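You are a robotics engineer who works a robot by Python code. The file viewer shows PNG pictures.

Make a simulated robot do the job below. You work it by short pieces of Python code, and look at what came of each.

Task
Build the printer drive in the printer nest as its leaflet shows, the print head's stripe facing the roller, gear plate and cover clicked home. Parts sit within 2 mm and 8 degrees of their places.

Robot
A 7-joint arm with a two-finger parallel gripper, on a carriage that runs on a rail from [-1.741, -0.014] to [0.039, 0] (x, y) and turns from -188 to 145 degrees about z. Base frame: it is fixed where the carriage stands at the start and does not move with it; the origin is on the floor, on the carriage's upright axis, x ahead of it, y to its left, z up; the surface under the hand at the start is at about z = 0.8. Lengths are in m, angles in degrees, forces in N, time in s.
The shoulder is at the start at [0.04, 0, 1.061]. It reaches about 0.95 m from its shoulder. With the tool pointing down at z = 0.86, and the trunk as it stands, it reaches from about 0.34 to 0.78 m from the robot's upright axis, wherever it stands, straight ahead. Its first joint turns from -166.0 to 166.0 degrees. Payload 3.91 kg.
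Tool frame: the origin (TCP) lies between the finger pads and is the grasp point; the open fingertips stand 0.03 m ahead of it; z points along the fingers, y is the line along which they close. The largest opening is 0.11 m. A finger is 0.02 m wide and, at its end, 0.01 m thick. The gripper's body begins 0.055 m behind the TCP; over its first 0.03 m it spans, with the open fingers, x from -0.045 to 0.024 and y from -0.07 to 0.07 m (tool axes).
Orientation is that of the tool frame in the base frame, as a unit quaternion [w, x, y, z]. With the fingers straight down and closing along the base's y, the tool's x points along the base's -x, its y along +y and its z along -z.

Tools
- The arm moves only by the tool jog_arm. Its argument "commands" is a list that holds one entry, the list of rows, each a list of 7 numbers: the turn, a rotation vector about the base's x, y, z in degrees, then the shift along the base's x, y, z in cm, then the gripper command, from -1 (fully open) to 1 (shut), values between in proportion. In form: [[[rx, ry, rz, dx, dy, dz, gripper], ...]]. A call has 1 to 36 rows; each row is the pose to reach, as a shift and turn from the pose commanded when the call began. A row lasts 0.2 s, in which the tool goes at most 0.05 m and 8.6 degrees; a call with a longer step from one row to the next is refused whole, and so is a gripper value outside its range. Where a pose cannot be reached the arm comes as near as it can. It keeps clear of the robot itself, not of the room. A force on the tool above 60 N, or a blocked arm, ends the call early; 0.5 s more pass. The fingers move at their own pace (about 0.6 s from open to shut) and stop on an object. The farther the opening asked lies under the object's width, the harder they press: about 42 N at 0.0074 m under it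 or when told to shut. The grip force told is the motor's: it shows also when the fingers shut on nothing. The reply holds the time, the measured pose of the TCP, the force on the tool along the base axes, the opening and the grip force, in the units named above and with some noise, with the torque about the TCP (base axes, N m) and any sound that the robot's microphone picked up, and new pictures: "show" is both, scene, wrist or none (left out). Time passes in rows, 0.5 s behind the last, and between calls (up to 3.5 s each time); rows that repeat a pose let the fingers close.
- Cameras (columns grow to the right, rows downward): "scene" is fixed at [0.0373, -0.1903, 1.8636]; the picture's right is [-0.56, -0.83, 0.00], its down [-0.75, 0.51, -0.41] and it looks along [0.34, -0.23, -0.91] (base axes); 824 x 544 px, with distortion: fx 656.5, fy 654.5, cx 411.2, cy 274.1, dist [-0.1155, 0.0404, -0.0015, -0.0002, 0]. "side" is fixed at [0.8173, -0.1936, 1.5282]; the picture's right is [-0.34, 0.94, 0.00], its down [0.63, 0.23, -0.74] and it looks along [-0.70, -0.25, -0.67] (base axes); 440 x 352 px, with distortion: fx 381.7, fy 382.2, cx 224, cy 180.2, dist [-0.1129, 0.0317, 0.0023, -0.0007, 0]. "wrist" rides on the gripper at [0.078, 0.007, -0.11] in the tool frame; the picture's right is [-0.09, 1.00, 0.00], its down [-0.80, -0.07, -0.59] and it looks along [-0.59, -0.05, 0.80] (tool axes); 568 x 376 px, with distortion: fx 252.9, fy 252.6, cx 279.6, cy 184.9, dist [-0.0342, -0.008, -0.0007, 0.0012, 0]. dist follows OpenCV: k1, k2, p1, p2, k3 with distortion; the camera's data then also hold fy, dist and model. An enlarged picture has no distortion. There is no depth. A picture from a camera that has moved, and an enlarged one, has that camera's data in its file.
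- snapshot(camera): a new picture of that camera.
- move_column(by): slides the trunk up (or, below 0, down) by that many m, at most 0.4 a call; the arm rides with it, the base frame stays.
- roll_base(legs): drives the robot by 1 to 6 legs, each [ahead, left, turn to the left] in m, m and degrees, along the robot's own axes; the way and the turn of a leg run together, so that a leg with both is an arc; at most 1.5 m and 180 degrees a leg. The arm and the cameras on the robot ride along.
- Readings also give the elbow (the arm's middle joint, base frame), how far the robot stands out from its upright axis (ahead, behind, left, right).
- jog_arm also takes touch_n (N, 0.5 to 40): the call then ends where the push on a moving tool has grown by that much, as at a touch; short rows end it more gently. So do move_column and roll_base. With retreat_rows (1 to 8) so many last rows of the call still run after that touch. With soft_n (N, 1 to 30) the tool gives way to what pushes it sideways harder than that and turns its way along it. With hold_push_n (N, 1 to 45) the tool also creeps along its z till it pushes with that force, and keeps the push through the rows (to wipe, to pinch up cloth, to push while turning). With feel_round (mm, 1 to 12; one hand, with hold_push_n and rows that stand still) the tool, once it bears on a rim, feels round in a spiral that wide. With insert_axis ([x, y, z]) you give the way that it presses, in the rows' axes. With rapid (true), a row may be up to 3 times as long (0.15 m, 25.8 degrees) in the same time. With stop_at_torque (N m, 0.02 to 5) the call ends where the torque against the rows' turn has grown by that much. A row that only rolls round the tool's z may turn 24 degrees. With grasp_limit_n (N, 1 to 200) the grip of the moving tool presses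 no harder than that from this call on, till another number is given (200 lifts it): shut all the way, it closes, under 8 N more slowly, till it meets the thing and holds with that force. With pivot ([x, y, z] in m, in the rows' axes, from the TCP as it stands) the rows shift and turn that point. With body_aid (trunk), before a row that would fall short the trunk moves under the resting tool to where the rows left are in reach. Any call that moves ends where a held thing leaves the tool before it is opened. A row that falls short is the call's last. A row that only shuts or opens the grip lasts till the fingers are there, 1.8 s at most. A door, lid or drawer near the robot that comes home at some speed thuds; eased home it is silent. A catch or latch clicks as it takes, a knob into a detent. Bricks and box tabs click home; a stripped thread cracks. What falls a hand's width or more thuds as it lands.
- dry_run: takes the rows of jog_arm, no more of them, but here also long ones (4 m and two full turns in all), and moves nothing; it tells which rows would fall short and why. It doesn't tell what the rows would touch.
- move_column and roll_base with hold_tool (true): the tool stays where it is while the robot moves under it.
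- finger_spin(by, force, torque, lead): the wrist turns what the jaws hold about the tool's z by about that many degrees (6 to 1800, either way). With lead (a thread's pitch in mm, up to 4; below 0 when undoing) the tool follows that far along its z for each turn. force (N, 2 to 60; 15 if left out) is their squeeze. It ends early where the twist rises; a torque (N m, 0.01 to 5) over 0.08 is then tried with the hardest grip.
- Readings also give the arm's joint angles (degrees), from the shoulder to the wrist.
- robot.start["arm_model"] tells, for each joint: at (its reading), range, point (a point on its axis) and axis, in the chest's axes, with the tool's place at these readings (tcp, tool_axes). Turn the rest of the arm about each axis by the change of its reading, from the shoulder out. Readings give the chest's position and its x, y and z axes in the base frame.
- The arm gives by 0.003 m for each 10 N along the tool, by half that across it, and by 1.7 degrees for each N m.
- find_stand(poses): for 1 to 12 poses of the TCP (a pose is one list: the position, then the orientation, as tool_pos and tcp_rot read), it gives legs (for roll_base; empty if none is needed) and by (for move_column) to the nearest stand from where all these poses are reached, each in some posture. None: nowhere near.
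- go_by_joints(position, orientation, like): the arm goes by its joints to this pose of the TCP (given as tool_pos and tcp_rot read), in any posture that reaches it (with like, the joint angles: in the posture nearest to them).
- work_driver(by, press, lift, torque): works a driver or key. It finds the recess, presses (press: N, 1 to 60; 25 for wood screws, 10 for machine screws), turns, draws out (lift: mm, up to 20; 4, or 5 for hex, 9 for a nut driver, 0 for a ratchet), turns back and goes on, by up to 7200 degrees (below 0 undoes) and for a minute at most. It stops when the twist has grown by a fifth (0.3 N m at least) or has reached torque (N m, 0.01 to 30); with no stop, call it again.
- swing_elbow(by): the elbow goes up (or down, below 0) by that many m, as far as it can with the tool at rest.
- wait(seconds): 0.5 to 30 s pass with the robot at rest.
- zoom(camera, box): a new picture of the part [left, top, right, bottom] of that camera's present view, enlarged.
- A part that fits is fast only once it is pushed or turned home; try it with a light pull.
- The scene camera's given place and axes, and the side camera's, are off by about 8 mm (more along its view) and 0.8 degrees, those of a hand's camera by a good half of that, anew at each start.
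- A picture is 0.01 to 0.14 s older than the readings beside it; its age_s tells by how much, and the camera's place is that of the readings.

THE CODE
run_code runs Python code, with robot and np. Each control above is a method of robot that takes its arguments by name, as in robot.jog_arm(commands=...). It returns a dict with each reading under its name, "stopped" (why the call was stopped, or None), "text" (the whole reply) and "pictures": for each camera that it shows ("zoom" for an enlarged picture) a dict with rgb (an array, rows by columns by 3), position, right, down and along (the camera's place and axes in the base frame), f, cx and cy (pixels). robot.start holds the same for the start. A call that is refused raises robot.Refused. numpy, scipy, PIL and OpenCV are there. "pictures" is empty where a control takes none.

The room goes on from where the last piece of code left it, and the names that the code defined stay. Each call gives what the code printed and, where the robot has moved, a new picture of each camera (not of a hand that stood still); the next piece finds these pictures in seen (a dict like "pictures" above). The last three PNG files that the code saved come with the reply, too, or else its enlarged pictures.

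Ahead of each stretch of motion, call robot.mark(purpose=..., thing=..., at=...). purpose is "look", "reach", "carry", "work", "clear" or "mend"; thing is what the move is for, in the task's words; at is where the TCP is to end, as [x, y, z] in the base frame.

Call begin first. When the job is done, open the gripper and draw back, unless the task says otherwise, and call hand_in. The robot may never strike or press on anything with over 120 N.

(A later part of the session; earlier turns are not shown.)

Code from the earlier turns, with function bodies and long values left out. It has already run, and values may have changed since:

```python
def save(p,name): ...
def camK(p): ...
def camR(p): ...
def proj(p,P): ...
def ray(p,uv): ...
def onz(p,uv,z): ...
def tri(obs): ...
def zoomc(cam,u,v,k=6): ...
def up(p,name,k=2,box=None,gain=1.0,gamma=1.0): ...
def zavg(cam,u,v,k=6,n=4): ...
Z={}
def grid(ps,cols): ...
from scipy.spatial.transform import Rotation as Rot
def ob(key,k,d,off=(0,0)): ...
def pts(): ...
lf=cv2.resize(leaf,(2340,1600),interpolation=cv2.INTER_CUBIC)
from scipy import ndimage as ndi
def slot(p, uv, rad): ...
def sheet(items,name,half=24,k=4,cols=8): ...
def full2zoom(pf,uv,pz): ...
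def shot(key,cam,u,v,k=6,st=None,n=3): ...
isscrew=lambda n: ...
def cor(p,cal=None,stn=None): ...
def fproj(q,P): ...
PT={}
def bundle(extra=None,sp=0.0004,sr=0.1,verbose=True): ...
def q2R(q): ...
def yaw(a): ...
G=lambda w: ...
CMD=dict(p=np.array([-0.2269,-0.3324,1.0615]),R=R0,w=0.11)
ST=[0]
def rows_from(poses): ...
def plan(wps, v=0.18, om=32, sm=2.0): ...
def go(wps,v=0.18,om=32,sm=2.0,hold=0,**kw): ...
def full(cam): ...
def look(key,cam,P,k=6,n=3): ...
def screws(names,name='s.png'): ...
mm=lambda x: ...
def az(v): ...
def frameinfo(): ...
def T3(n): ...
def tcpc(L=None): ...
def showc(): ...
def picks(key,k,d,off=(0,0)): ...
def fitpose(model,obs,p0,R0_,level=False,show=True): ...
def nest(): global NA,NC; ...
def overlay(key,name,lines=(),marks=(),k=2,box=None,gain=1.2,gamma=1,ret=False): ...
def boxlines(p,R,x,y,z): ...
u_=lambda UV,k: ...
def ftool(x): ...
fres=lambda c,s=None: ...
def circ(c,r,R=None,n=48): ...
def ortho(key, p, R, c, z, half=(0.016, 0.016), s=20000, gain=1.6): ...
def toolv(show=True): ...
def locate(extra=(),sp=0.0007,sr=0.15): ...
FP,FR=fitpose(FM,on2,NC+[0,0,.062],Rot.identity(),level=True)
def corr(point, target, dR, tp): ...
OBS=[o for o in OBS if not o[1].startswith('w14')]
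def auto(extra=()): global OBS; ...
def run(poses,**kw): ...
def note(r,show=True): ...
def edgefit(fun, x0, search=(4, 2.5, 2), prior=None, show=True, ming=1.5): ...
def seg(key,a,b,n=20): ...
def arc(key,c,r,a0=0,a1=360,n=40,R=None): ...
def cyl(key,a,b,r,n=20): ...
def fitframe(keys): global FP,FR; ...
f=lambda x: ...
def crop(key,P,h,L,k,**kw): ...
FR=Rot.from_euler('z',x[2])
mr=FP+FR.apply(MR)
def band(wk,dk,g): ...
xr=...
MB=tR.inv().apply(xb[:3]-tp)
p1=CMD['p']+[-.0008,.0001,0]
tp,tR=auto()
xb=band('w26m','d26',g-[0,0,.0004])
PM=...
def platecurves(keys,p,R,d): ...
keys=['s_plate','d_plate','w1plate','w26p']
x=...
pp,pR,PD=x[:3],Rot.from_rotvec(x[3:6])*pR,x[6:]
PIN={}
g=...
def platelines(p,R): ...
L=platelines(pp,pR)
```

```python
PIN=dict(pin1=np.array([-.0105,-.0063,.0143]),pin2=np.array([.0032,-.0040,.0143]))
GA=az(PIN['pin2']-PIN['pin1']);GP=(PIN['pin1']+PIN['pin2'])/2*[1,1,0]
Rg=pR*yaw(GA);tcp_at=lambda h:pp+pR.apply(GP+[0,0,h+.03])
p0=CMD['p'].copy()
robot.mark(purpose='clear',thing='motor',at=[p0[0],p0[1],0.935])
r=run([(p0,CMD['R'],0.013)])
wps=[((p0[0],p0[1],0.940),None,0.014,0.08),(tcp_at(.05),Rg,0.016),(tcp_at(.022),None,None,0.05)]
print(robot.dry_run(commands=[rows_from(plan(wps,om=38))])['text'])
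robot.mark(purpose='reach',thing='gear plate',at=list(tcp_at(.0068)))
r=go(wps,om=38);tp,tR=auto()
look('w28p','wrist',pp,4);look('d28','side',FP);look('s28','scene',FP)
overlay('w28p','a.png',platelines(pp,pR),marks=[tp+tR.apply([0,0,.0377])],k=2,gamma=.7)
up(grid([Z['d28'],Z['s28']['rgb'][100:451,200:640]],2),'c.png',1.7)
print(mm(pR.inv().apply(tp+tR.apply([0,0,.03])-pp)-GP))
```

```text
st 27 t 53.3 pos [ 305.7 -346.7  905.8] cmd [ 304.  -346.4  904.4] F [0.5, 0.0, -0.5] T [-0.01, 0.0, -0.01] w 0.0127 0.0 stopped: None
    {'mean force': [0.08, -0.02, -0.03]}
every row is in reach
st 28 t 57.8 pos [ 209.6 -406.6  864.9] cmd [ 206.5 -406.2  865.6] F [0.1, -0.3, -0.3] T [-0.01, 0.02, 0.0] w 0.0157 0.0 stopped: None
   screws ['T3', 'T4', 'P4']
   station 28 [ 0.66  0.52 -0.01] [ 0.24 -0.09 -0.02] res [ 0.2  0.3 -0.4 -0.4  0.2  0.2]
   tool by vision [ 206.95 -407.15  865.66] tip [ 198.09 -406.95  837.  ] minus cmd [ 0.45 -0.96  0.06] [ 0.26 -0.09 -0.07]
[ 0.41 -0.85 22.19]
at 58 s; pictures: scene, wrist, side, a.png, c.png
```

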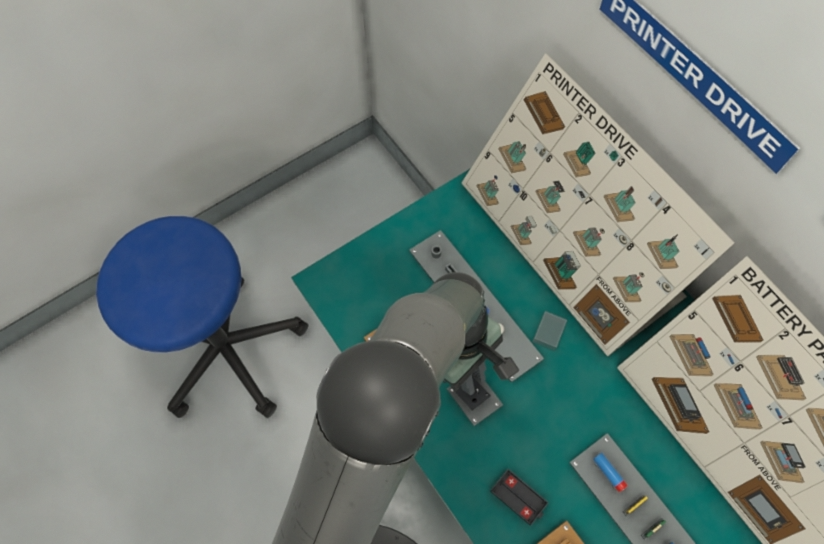

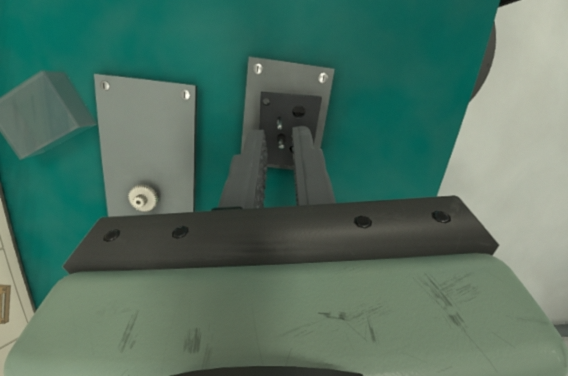

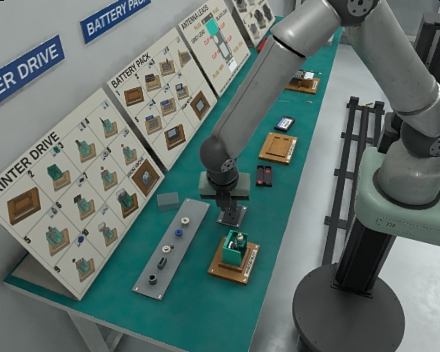

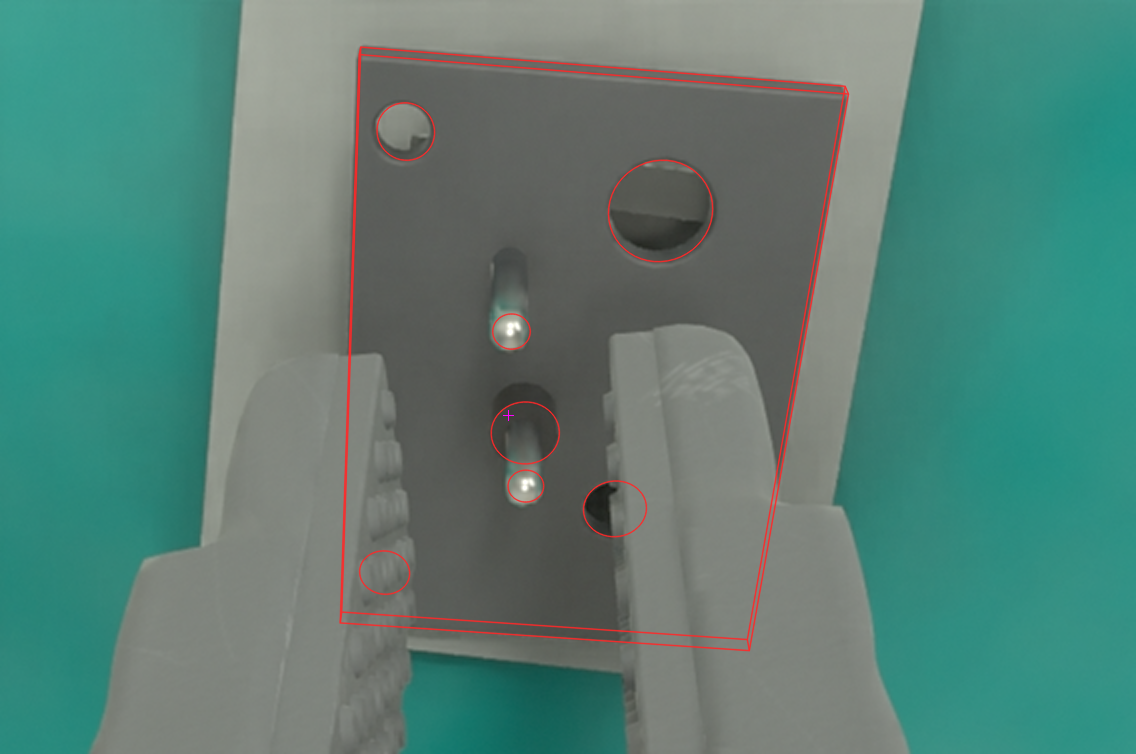

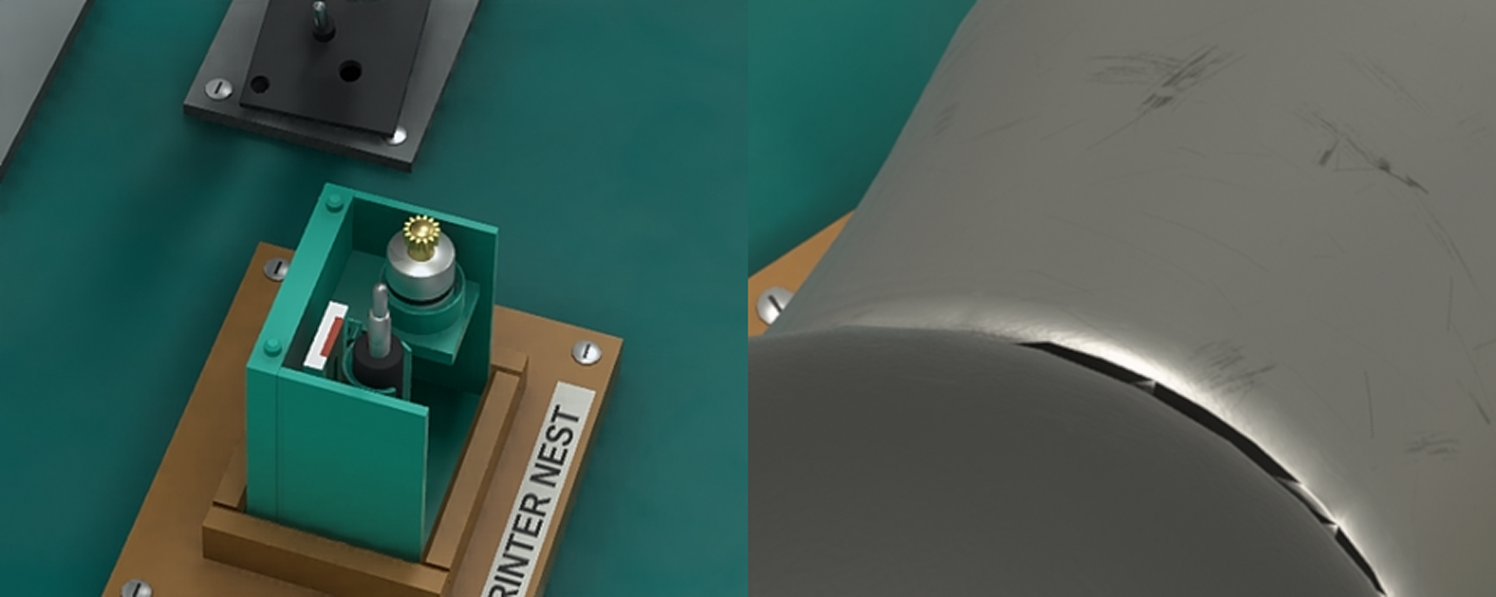

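```python
e=pR.inv().apply(tp+tR.apply([0,0,.03])-pp)-GP
p1=CMD['p']+pR.apply(np.array([0,0,.0066])-e*[.7,.7,1])
r=go([(p1,None,0.012,0.035)]);tp,tR=auto()
e=pR.inv().apply(tp+tR.apply([0,0,.03])-pp)-GP;print(mm(e))
assert np.all(abs(e[:2])<.0012) and .0055<e[2]<.008
r=run([(CMD['p'],CMD['R'],0.0)],grasp_limit_n=200);tp,tR=auto()
look('w30p','wrist',pp,4);look('d30','side',pp)
up(grid([overlay('w30p','',platelines(pp,pR),k=2,gamma=.7,box=[120,0,470,376],ret=True),crop('d30',pp,90,platelines(pp,pR),4,gamma=.7)],2),'a.png',1)
```

```text
st 29 t 59.1 pos [ 202.3 -406.1  851.7] cmd [ 201.6 -405.6  850.8] F [-0.2, -0.1, -0.4] T [0.0, -0.01, 0.03] w 0.0128 0.1 stopped: None
   screws ['T3', 'T4', 'P4']
   station 29 [ 0.05 -0.06 -0.29] [0.28 0.01 0.04] res [ 0.4  0.1 -0.6 -0.1  0.2  0. ]
   tool by vision [ 202.15 -405.45  851.46] tip [ 193.2  -405.28  822.82] minus cmd [0.59 0.13 0.65] [ 0.2   0.08 -0.05]
[0.05 0.81 7.2 ]
st 30 t 59.7 pos [ 202.3 -406.1  851.7] cmd [ 201.6 -405.6  850.8] F [-0.1, 0.6, 1.1] T [0.01, -0.01, 0.02] w 0.002 41.8 stopped: None
    {'mean force': [-0.08, -0.05, 0.2]}
   screws ['T3', 'T4', 'P4']
   station 30 [ 0.04 -0.1  -0.33] [0.28 0.01 0.04] res [ 0.4  0.1 -0.6 -0.1  0.2  0. ]
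   tool by vision [ 202.14 -405.43  851.41] tip [ 193.19 -405.27  822.78] minus cmd [0.58 0.16 0.6 ] [ 0.18  0.08 -0.04]
at 60 s; pictures: scene, wrist, side, a.png
```

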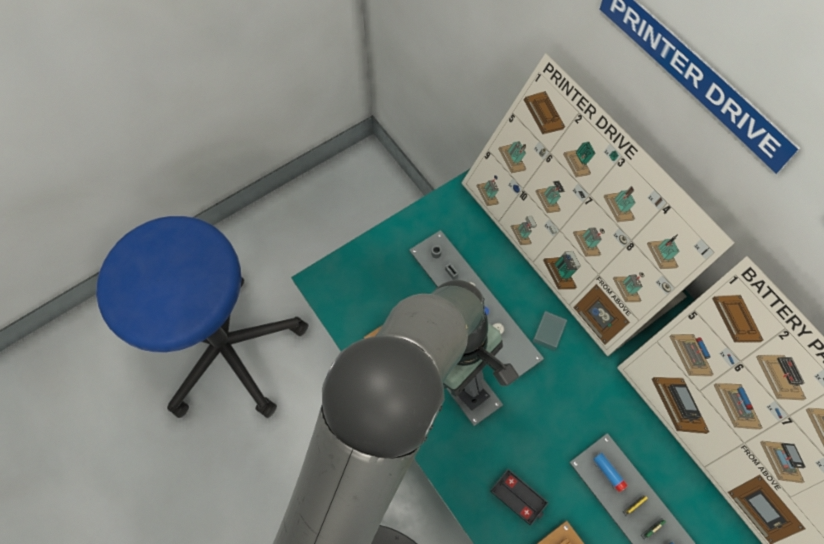

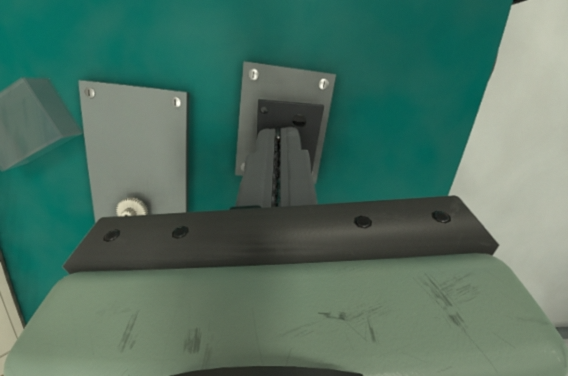

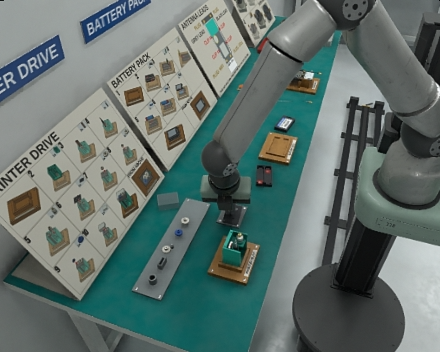

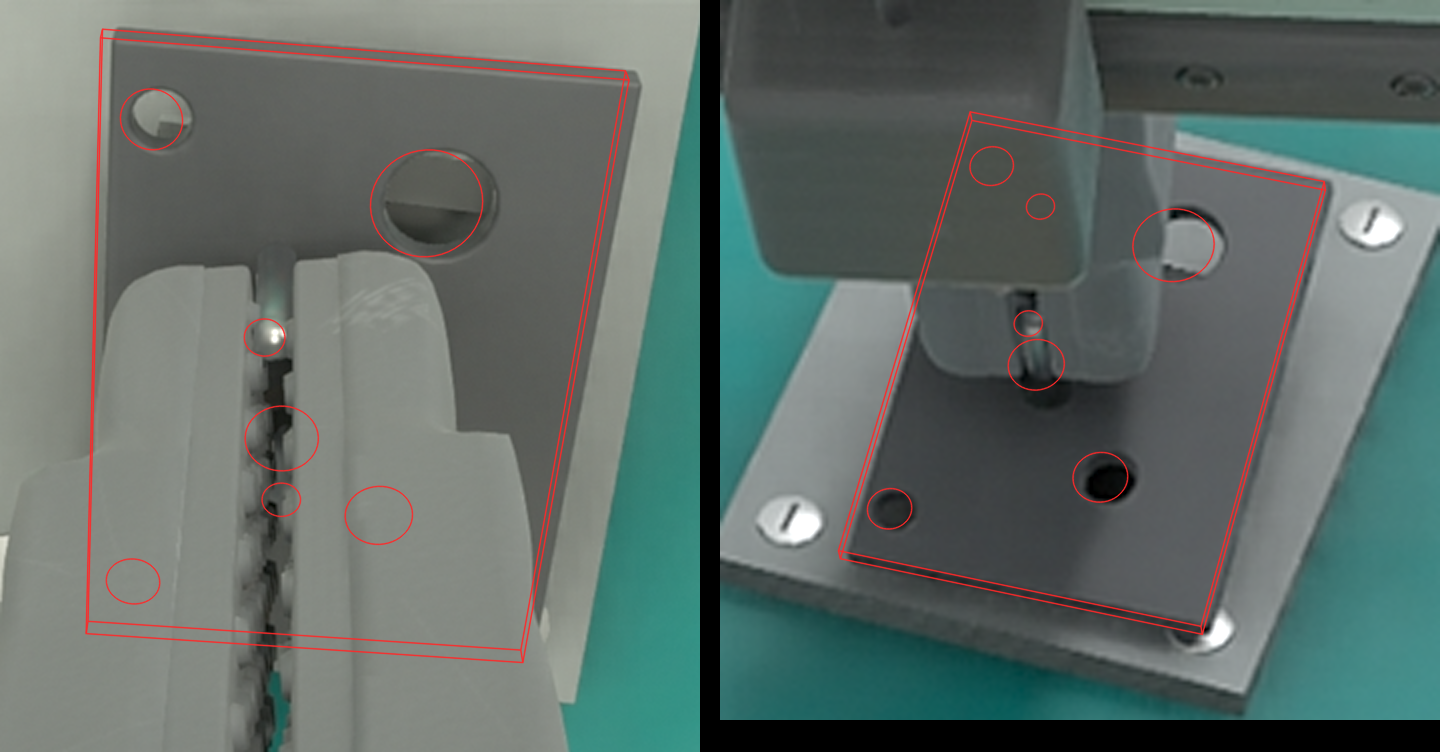

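```python
def frameside(key,show=True):
    global FP,FR
    x=edgefit(lambda x:[seg(key,*[np.array([x[0],x[1],FP[2]])+Rot.from_euler('z',x[2]).apply([a*.027,b*.01987,0]) for a,b in e]) for e in[((1,-1),(1,1)),((-1,-1),(-1,1)),((-1,-1),(1,-1))]],[FP[0],FP[1],FR.as_rotvec()[2]],search=(3,2,2));print('frame',mm(x[:2]),np.degrees(x[2]))
    FP=np.r_[x[:2],FP[2]];FR=Rot.from_euler('z',x[2])
FP[0]-=.0006;frameside('d28')
g=FP+FR.apply(GP)
robot.mark(purpose='carry',thing='gear plate',at=[g[0],g[1],0.914])
p0=CMD['p'].copy();Rl=FR*yaw(GA)
r=go([(p0+[.004,0,.02],None,None,0.06),((p0[0]+.04,p0[1]+.015,0.945),Rl,None),((g[0],g[1],0.955),None,None),((g[0],g[1],0.939),None,None,0.04)],v=0.15);tp,tR=auto()
def predplate(): 
    R=tR*yaw(GA).inv();return tp+tR.apply([0,0,.0372])-R.apply(GP),R
qp,qR=predplate()
look('w31p','wrist',qp-[0.01,0,.02],3.5);look('d31','side',qp-[0,0,.02]);look('s31','scene',qp)
L=platelines(qp,qR)+boxlines(FP,FR,(-.027,.027),(-.01987,.01987),(0,0))
up(grid([overlay('w31p','',L,k=2.2,gamma=.7,box=[120,0,470,376],ret=True),crop('d31',qp-[0,0,.015],100,L,4,gamma=.7),crop('s31',qp-[0,0,.015],130,L,3,gamma=.7)],3),'a.png',1)
```

```text
edgefit n 60 med 0.07 inl 1.0
frame [ 320.06 -352.03] 0.612050467307342
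st 31 t 62.6 pos [ 318.8 -356.6  939.3] cmd [ 316.5 -357.2  939. ] F [-0.1, 0.2, -0.4] T [-0.02, 0.01, -0.01] w 0.002 42.0 stopped: None
   screws ['N1', 'N3', 'N4', 'T1', 'T2']
   station 31 [-0.35 -0.26  0.45] [ 0.11 -0.04  0.  ] res [-0.1  0.8  0.4  0.3 -0.2 -0.8  0.3 -0.8 -0.5  0.5]
   tool by vision [ 316.99 -356.87  939.32] tip [ 317.   -356.82  909.32] minus cmd [0.52 0.35 0.32] [ 0.1  -0.02  0.06]
at 63 s; pictures: scene, wrist, side
```

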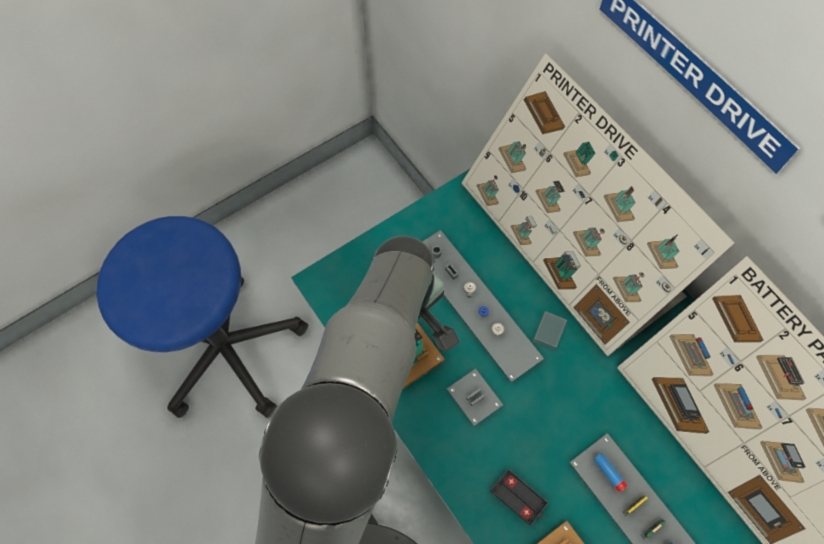

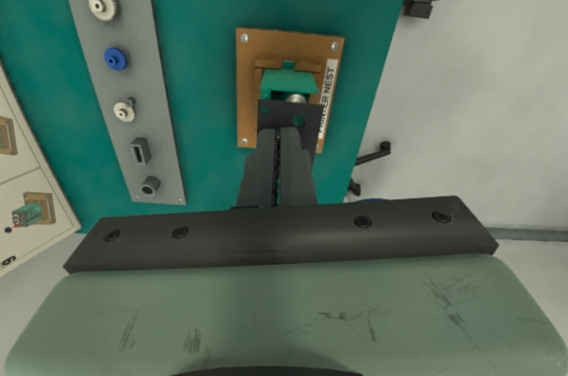

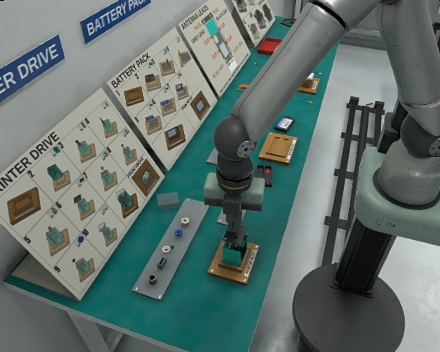

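```python
def fitplate(wk,dk,qp,qR,search=(6,3,2,2)):
    def f(x):
        p=x[:3];R=Rot.from_rotvec(x[3:])*qR;c=lambda a,b,z=0:p+R.apply([a*PD[0],b*PD[1],z])
        return [seg(wk,c(-1,-1),c(-.3,-1)),seg(wk,c(-1,1),c(.6,1),30),arc(wk,p+R.apply(PM['phM']),PD[3],100,260,R=R,n=20),arc(wk,p+R.apply(PM['ph3']),PD[4],100,260,R=R,n=16),
                seg(dk,c(0.2,-1),c(1,-1)),seg(dk,c(-1,.5),c(-1,1),10),seg(dk,c(1,-1,-TH),c(1,1,-TH)),seg(dk,c(-1,1,-TH),c(1,1,-TH)),seg(wk,c(-1,-1,-TH),c(-1,1,-TH))]
    x=edgefit(f,np.r_[qp,0,0,0],search=search,prior=np.array([.01]*3+[.02]*3));R=Rot.from_rotvec(x[3:])*qR
    print('plate',mm(x[:3]),np.round(R.as_euler('xyz',degrees=True),2));return x[:3],R
c=lambda a,b,z=0:pp+pR.apply([a*PD[0],b*PD[1],z])
TH=edgefit(lambda x:[seg('d_plate',c(1,-1,-x[0]),c(1,1,-x[0])),seg('w26p',c(-1,1,-x[0]),c(1,1,-x[0])),seg('w28p',c(-1,-1,-x[0]),c(-1,1,-x[0]))],[.002])[0];print('thick',TH)
qp,qR=fitplate('w31p','d31',*predplate())
def fitframe2(wk,dk):
    global FP,FR
    def f(x):
        R=Rot.from_euler('z',x[2]);c=lambda a,b,d=0:np.array([x[0],x[1],FP[2]])+R.apply([a*.027,b*.01987,d])
        return [seg(wk,c(-1,-1,-.004),c(-1,-1,-.045)),seg(wk,c(-1,1,-.004),c(-1,1,-.045)),seg(dk,c(1,-1,-.004),c(1,-1,-.045)),seg(dk,c(-1,1,-.006),c(-1,1,-.045)),seg(wk,c(-1,-1),c(-1,1)),seg(dk,c(1,-1),c(1,1))]
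    x=edgefit(f,[FP[0],FP[1],FR.as_rotvec()[2]],search=(3,2,2));FP=np.array([x[0],x[1],FP[2]]);FR=Rot.from_euler('z',x[2]);print('frame',mm(FP),np.degrees(x[2]))
fitframe2('w31p','d31')
L=platelines(qp,qR)+boxlines(FP,FR,(-.027,.027),(-.01987,.01987),(0,-.045))
up(grid([overlay('w31p','',L,k=2.4,gamma=.7,box=[120,0,470,376],ret=True),crop('d31',qp-[0,0,.015],100,L,4.5,gamma=.7)],2),'a.png',1)
```

```text
edgefit n 40 med 0.29 inl 0.78
thick 0.002542712437557428
   edgefit n 180 med 0.19 inl 0.91
plate [ 320.27 -351.72  902.82] [-0.08  0.53  0.57]
   edgefit n 119 med 0.26 inl 0.68
frame [ 319.95 -351.84  874.5 ] 0.8877151952681285
at 63 s; pictures: a.png
```

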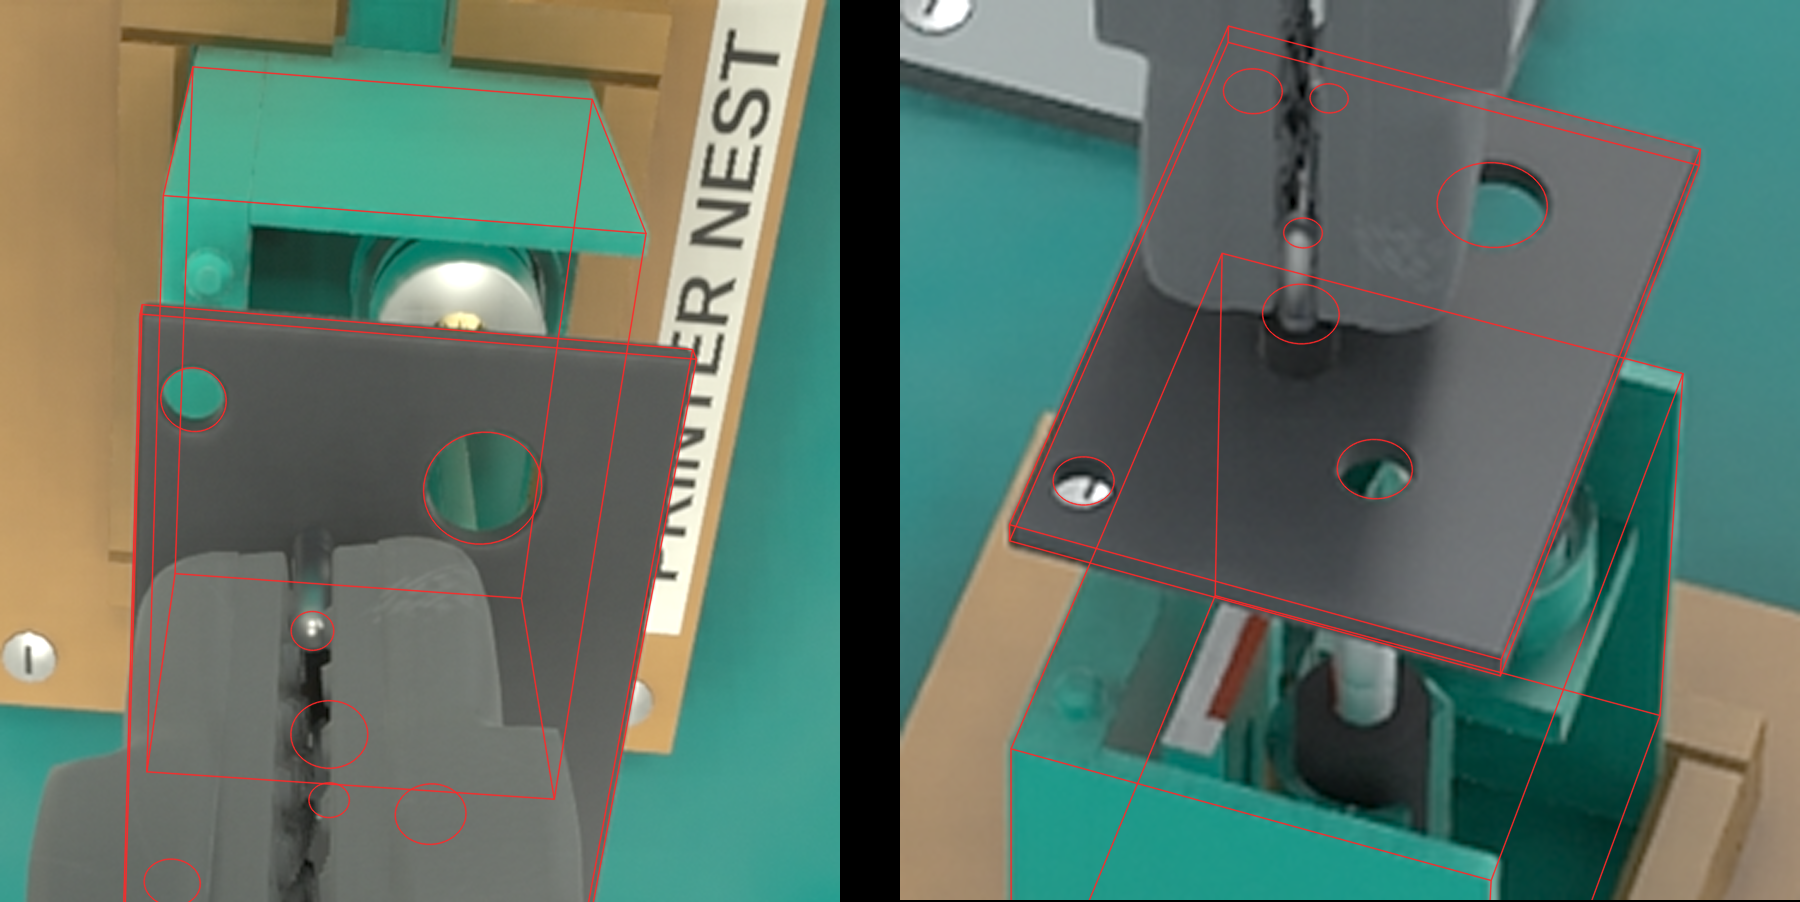

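```python
PIT=(tR.inv().apply(qp-tp),tR.inv()*qR)
predplate=lambda:(tp+tR.apply(PIT[0]),tR*PIT[1])
p1,R1=corr(qp,np.array([.3200,-.35195,qp[2]]),Rot.from_rotvec([0,-.25,.12],degrees=True),tp)
r=go([(p1+[0,0,-.0142],R1,None,0.016)],touch_n=4);tp,tR=auto()
def checkplate():
    global qp,qR
    wk,dk='w%dp'%ST[0],'d%d'%ST[0];qp,qR=predplate();print('pred',mm(qp))
    look(wk,'wrist',qp-[0.01,0,.01],3.5);look(dk,'side',qp-[0,0,.015])
    qp,qR=fitplate(wk,dk,qp,qR,search=(3,2,2));fitframe2(wk,dk)
    L=platelines(qp,qR)+boxlines(FP,FR,(-.027,.027),(-.01987,.01987),(0,-.045))
    up(grid([overlay(wk,'',L,k=2,gamma=.7,box=[120,0,470,376],ret=True),crop(dk,qp-[0,0,.008],94,L,4,gamma=.7)],2),'a.png',1)
checkplate()
```

```text
st 32 t 64.3 pos [ 317.4 -356.9  926.7] cmd [ 316.  -357.5  924.8] F [0.7, -0.1, 0.1] T [0.01, 0.03, 0.0] w 0.002 41.6 stopped: None
   screws ['N1', 'N2', 'N3', 'N4', 'T1', 'T2']
   station 32 [ 0.22  0.69 -0.27] [ 0.1  -0.08  0.13] res [-0.6  0.5 -0.7 -0.1  0.7  0.9  0.2 -1.4 -0.2 -0.7  0.4  0.6]
   tool by vision [ 316.09 -356.76  925.54] tip [ 316.12 -356.65  895.54] minus cmd [0.05 0.7  0.75] [ 0.21  0.21 -0.02]
pred [ 319.38 -351.53  889.04]
   edgefit n 174 med 0.3 inl 0.85
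plate [ 319.43 -351.48  888.69] [-0.56  0.83  0.65]
   edgefit n 119 med 0.24 inl 0.8
frame [ 319.89 -351.89  874.5 ] 0.8824717743774196
at 64 s; pictures: scene, wrist, side, a.png
```

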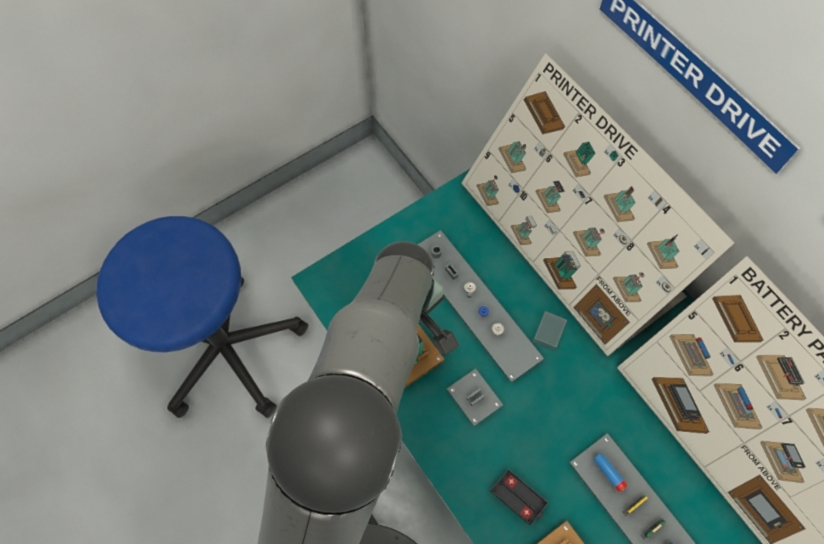

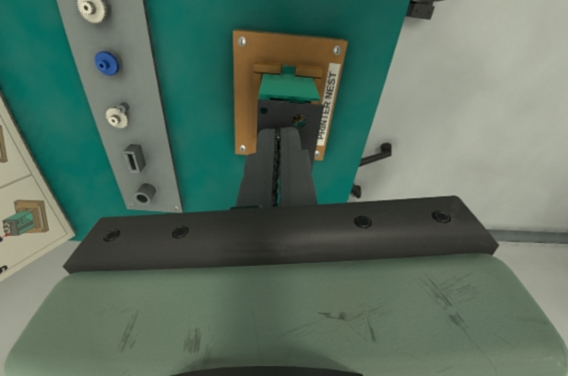

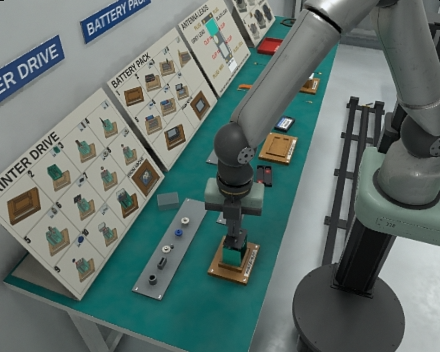

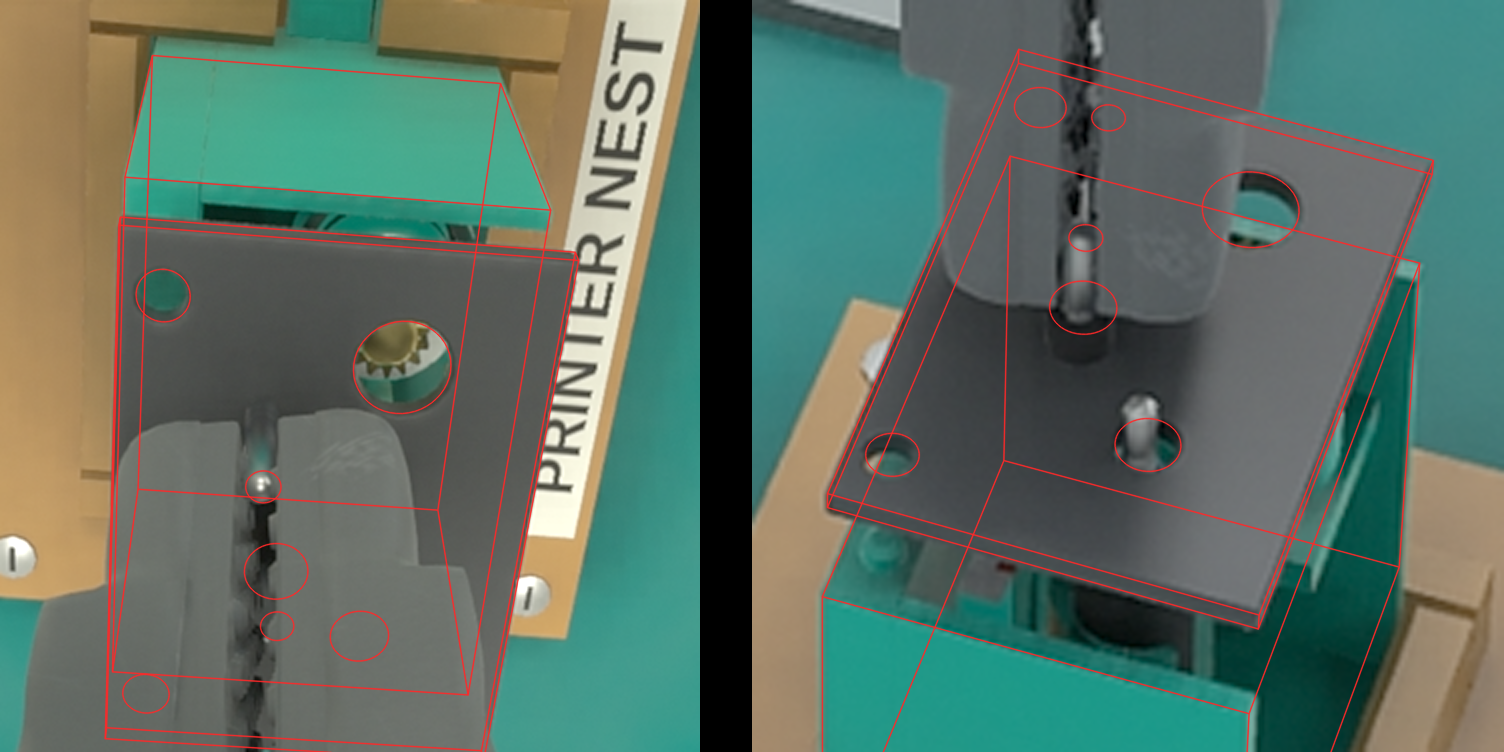

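```python
p1=CMD['p']+[.00045,-.00045,0]
r=go([(p1+[0,0,-.0006],None,None,0.003),(p1+[0,0,-.0130],None,None,0.007)],touch_n=5);tp,tR=auto();checkplate()
```

```text
st 33 t 67.1 pos [ 319.  -357.4  913.5] cmd [ 316.5 -357.9  911.8] F [-0.3, 1.4, 3.4] T [0.02, -0.08, -0.02] w 0.002 42.3 stopped: None
    {'heard': 'snap'}
   screws ['N1', 'N2', 'N3', 'N4', 'T1']
   station 33 [-0.19 -0.12 -0.15] [ 0.07 -0.04 -0.  ] res [-0.5  1.5 -0.8  0.1  1.2  0.6 -0.1 -2.1  0.1 -0.4]
   tool by vision [ 317.16 -357.57  913.91] tip [ 317.2  -357.46  883.91] minus cmd [0.66 0.34 2.12] [ 0.21  0.17 -0.03]
pred [ 320.47 -352.35  877.42]
   edgefit n 173 med 0.12 inl 0.84
plate [ 320.62 -352.31  877.1 ] [0.16 0.56 0.8 ]
   edgefit n 118 med 0.27 inl 0.78
frame [ 320.66 -352.15  874.5 ] 1.1432975002665917
at 67 s; pictures: scene, wrist, side, a.png
```

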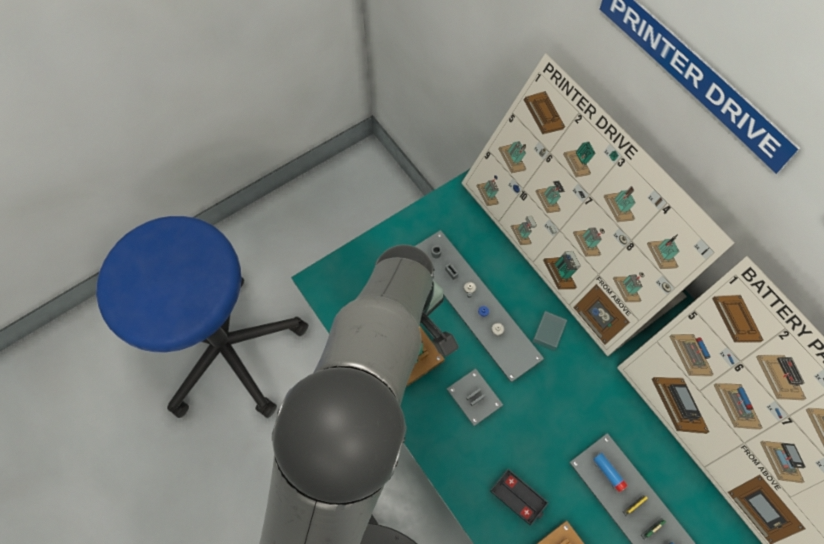

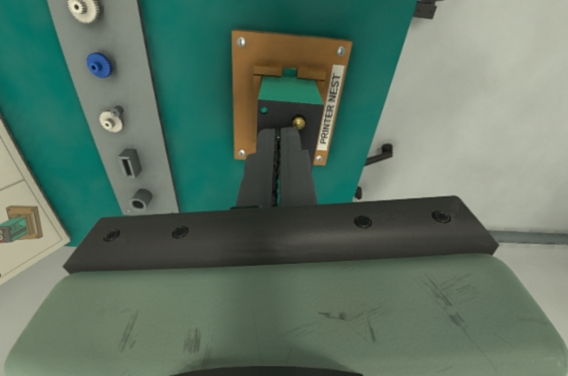

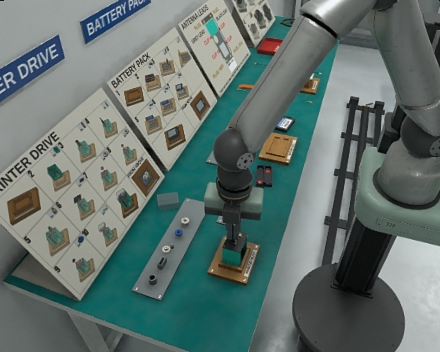

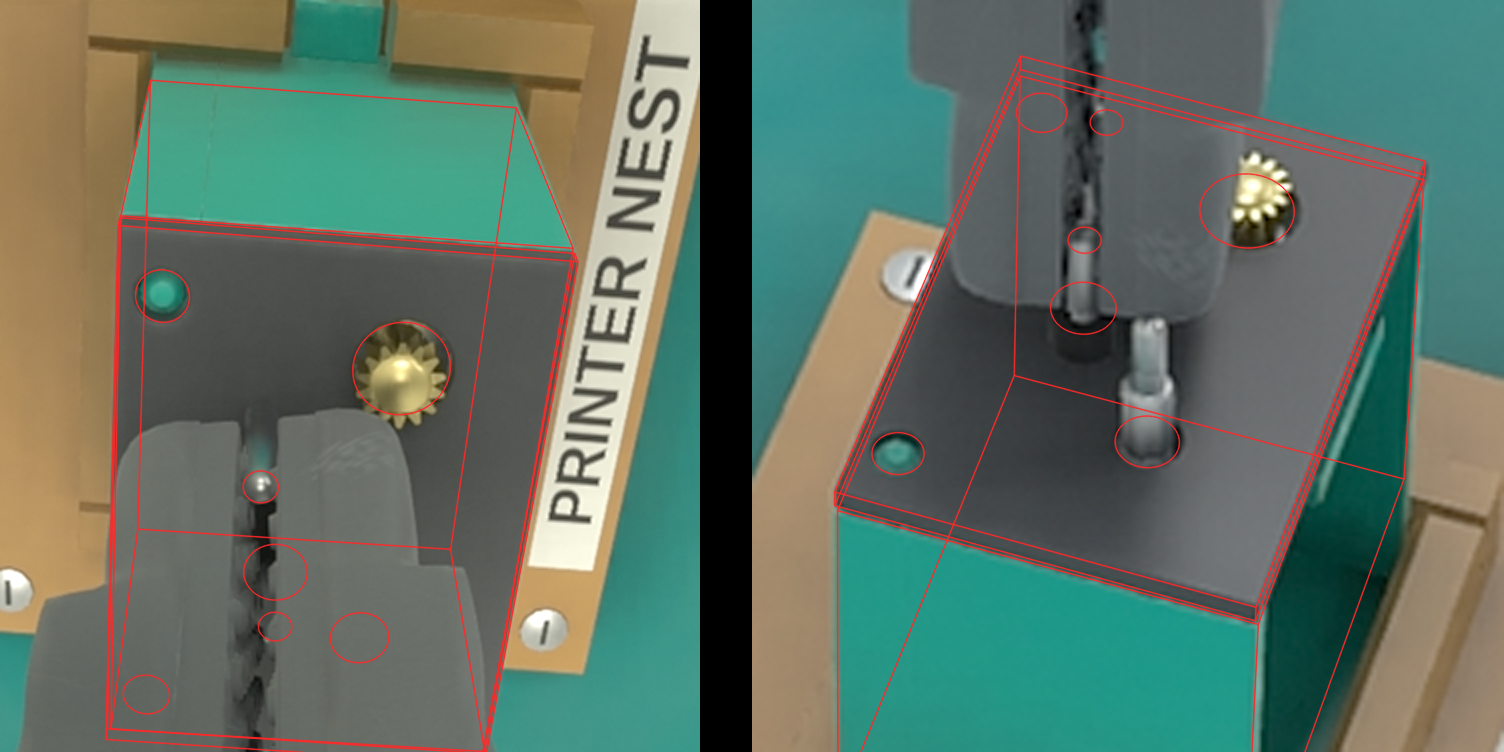

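```python
robot.mark(purpose='work',thing='gear plate',at=list(tp))
p0=CMD['p'].copy();R=CMD['R']
r=run([(p0+[0,0,z],R,0.0) for z in(-.0013,-.0026,-.0026,-.0005,.0015,.0029)]);tp,tR=auto()
a33,b33=Z['w33p'],Z['d33']
checkplate()
# does the frame ride with the plate?
up(grid([crop('d33',FP+[.027,0,-.025],(70,75),[],5,gamma=.7),crop('d34',FP+[.027,0,-.025],(70,75),[],5,gamma=.7)],2),'b.png',1)
```

```text
st 34 t 68.6 pos [ 318.9 -357.7  915.8] cmd [ 316.5 -357.9  914.7] F [0.5, 0.4, -0.7] T [0.03, 0.01, 0.0] w 0.002 41.7 stopped: None
   screws ['N1', 'N2', 'N3', 'N4', 'T1']
   station 34 [0.8  0.82 1.15] [ 0.28 -0.21  0.04] res [-0.2  0.8 -0.7  0.3  0.6  1.3  0.2 -2.5 -0.1 -0.5]
   tool by vision [ 317.09 -357.59  915.79] tip [ 317.09 -357.47  885.79] minus cmd [0.6  0.32 1.1 ] [ 0.24  0.25 -0.05]
pred [ 320.36 -352.35  879.29]
   edgefit n 166 med 0.2 inl 0.75
plate [ 320.52 -352.28  878.97] [0.42 0.57 0.79]
   edgefit n 86 med 0.3 inl 0.78
frame [ 320.03 -352.15  874.5 ] 0.8692746251222067
at 69 s; pictures: scene, wrist, side, a.png, b.png
```

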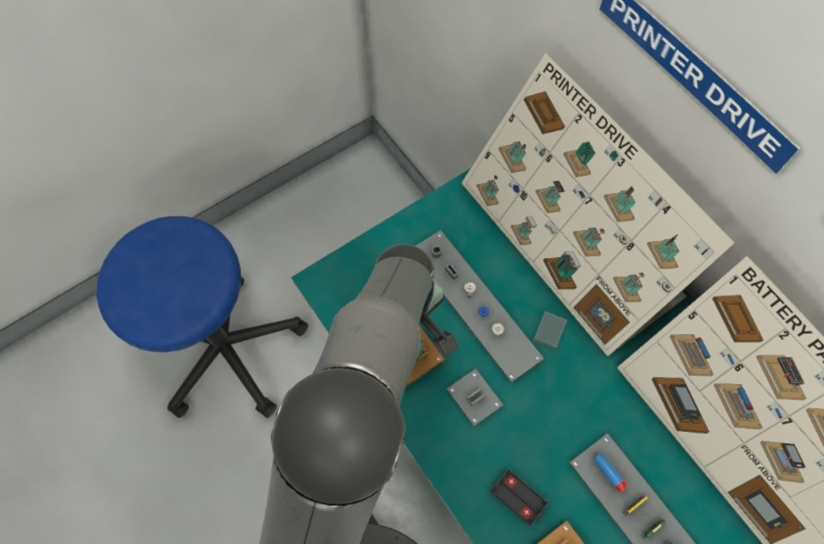

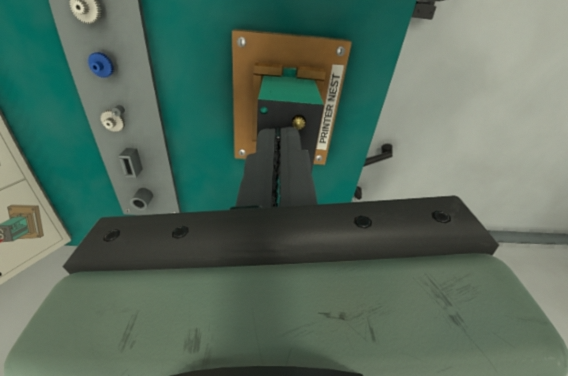

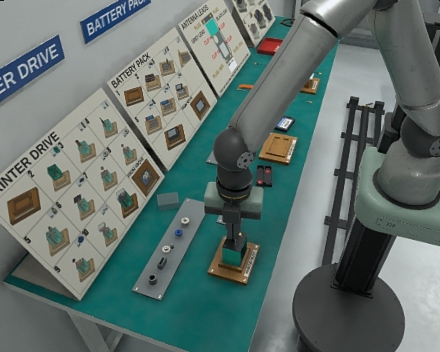

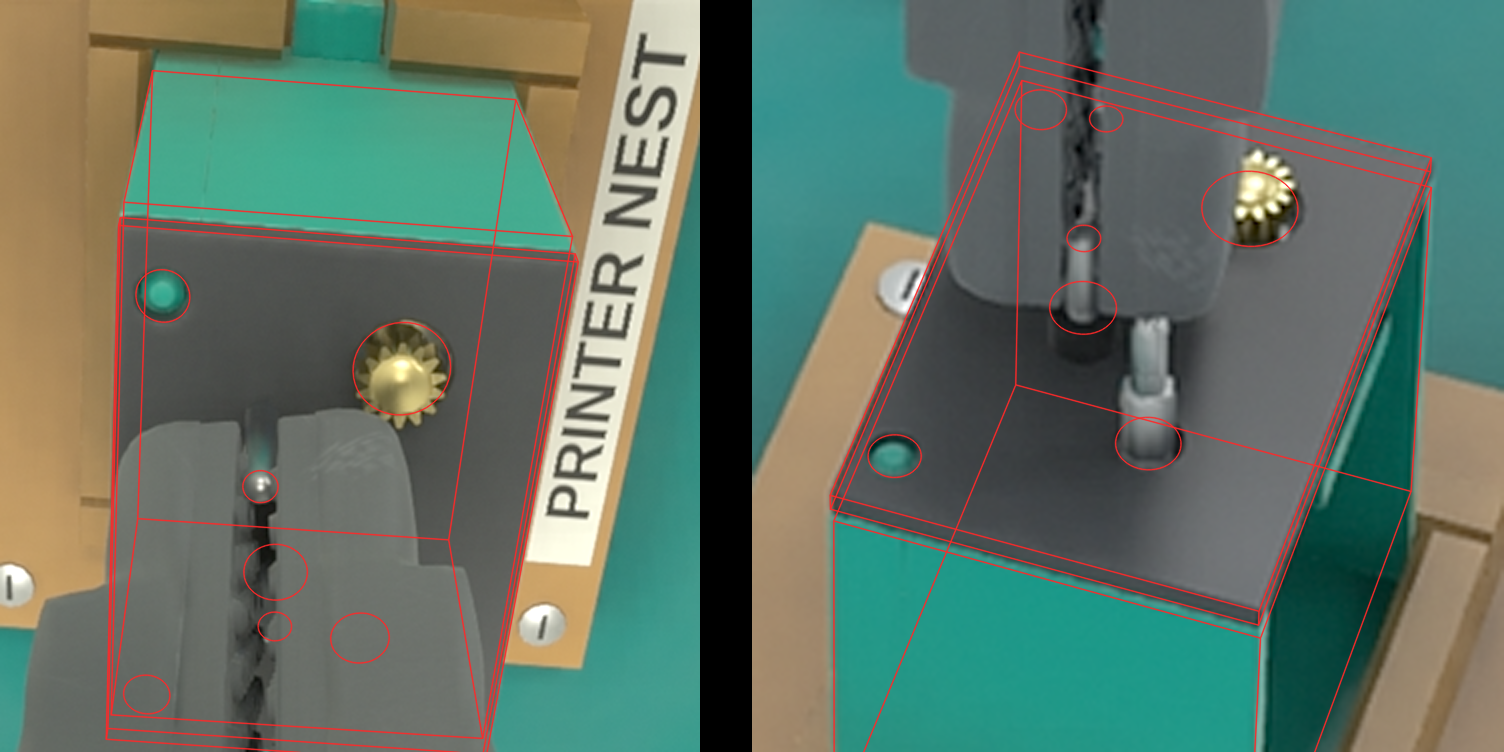

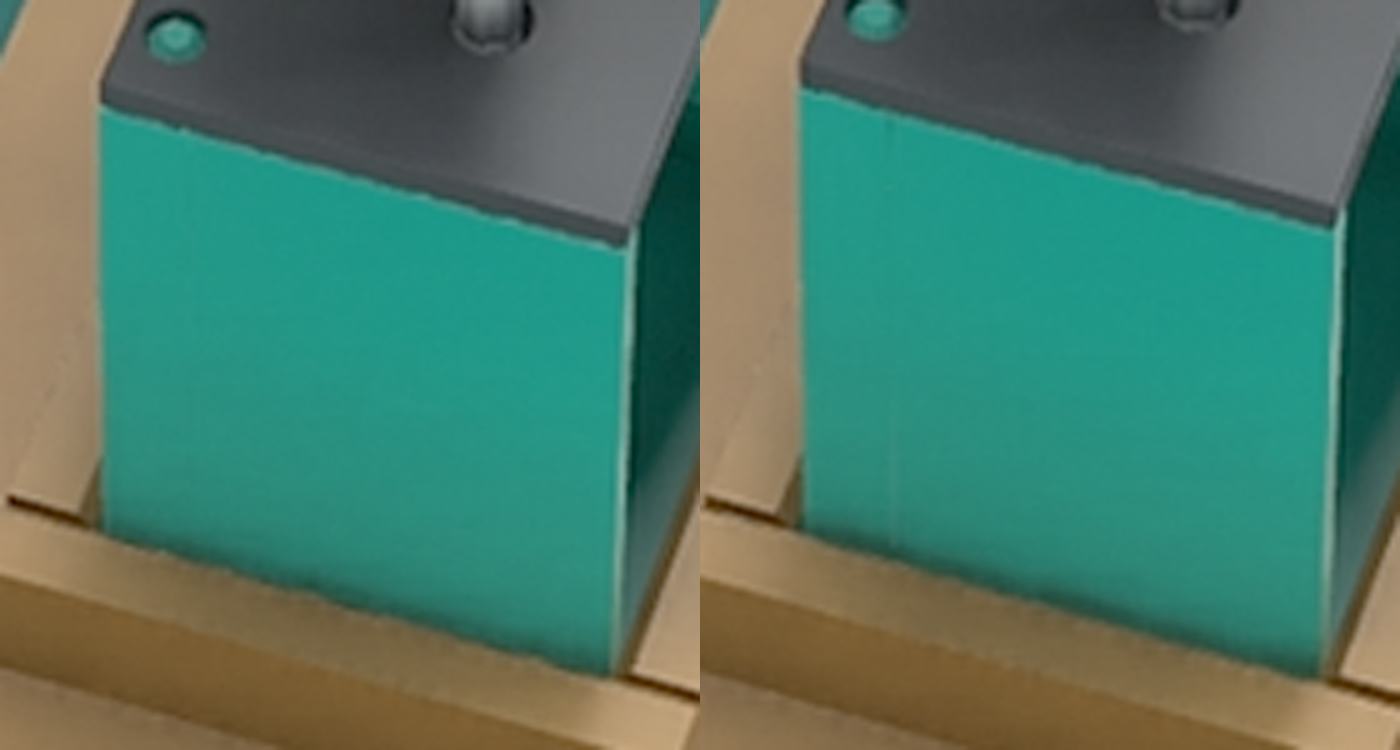

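```python
look('w34gA','wrist',PT['gA']);look('w34gBl','wrist',PT['gBlue'])
def teeth(key,c,z,rs):
    out=[]
    t=np.linspace(0,2*np.pi,720,endpoint=False);q=cor(Z[key]);g=Z[key]['rgb'].mean(2) if 'Bl' not in key else Z[key]['rgb'][...,2]-Z[key]['rgb'][...,0]
    best=(0,)
    for dz in np.arange(-.0015,.0016,.00025):
      for r_ in rs:
        uv=fproj(q,np.c_[c[0]+r_*np.cos(t),c[1]+r_*np.sin(t),0*t+z+dz]);s=ndi.map_coordinates(g,uv.T[::-1],order=1);F=np.fft.rfft(s);A=abs(F);A[:10]=0;n=A.argmax()
        if A[n]>best[0]: best=(A[n],n,round(r_*1000,2),round((z+dz)*1000,2),round(np.degrees(-np.angle(F[n])/n),1))
    return best[1:]
for n,ks in(('gA',['s_gears','w1gA','w2gA','w8h']),('gB',['s_gears','w1gB'])):
    print(n,mm(PT[n]))
    for k in ks: print('  ',k,teeth(k,PT[n],PT[n][2]-.007,np.arange(.009,.0108,.0001)),teeth(k,PT[n],PT[n][2],np.arange(.003,.0045,.0001)))
print('blue',mm(PT['gBlue']),teeth('w2gBl',PT['gBlue'],PT['gBlue'][2]-.007,np.arange(.008,.0108,.0001)))
I=Rot.identity()
ims=[ortho(k,PT[n],I,(0,0),-.007,half=(.0125,.0125),s=20000,gain=1.1) for n,k in(('gA','w8h'),('gA','s_gears'),('gB','w1gB'),('gB','s_gears'))]
up(grid(ims,4),'a.png',0.95)
up(grid([lf[640:740,1610:1735],lf[640:740,2170:2295],lf[1290:1390,1990:2115]],3),'b.png',5)
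```

```text
gA [ 347.76 -511.36  815.32]
   s_gears (np.int64(40), np.float64(10.0), np.float64(809.07), np.float64(-1.7)) (np.int64(16), np.float64(4.0), np.float64(815.32), np.float64(-1.5))
   w1gA (np.int64(40), np.float64(10.0), np.float64(809.32), np.float64(-1.8)) (np.int64(16), np.float64(4.0), np.float64(815.32), np.float64(-1.5))
   w2gA (np.int64(40), np.float64(9.9), np.float64(809.07), np.float64(-1.7)) (np.int64(16), np.float64(3.9), np.float64(815.32), np.float64(-1.7))
   w8h (np.int64(40), np.float64(10.0), np.float64(809.07), np.float64(-1.7)) (np.int64(16), np.float64(3.9), np.float64(815.32), np.float64(-1.6))
gB [ 256.37 -502.81  823.1 ]
   s_gears (np.int64(40), np.float64(10.0), np.float64(817.1), np.float64(0.5)) (np.int64(16), np.float64(4.0), np.float64(823.35), np.float64(0.8))
   w1gB (np.int64(40), np.float64(10.0), np.float64(817.1), np.float64(0.5)) (np.int64(16), np.float64(3.9), np.float64(823.35), np.float64(0.6))
blue [ 296.32 -502.5   823.22] (np.int64(36), np.float64(9.1), np.float64(816.97), np.float64(0.5))
at 69 s; pictures: a.png, b.png
```

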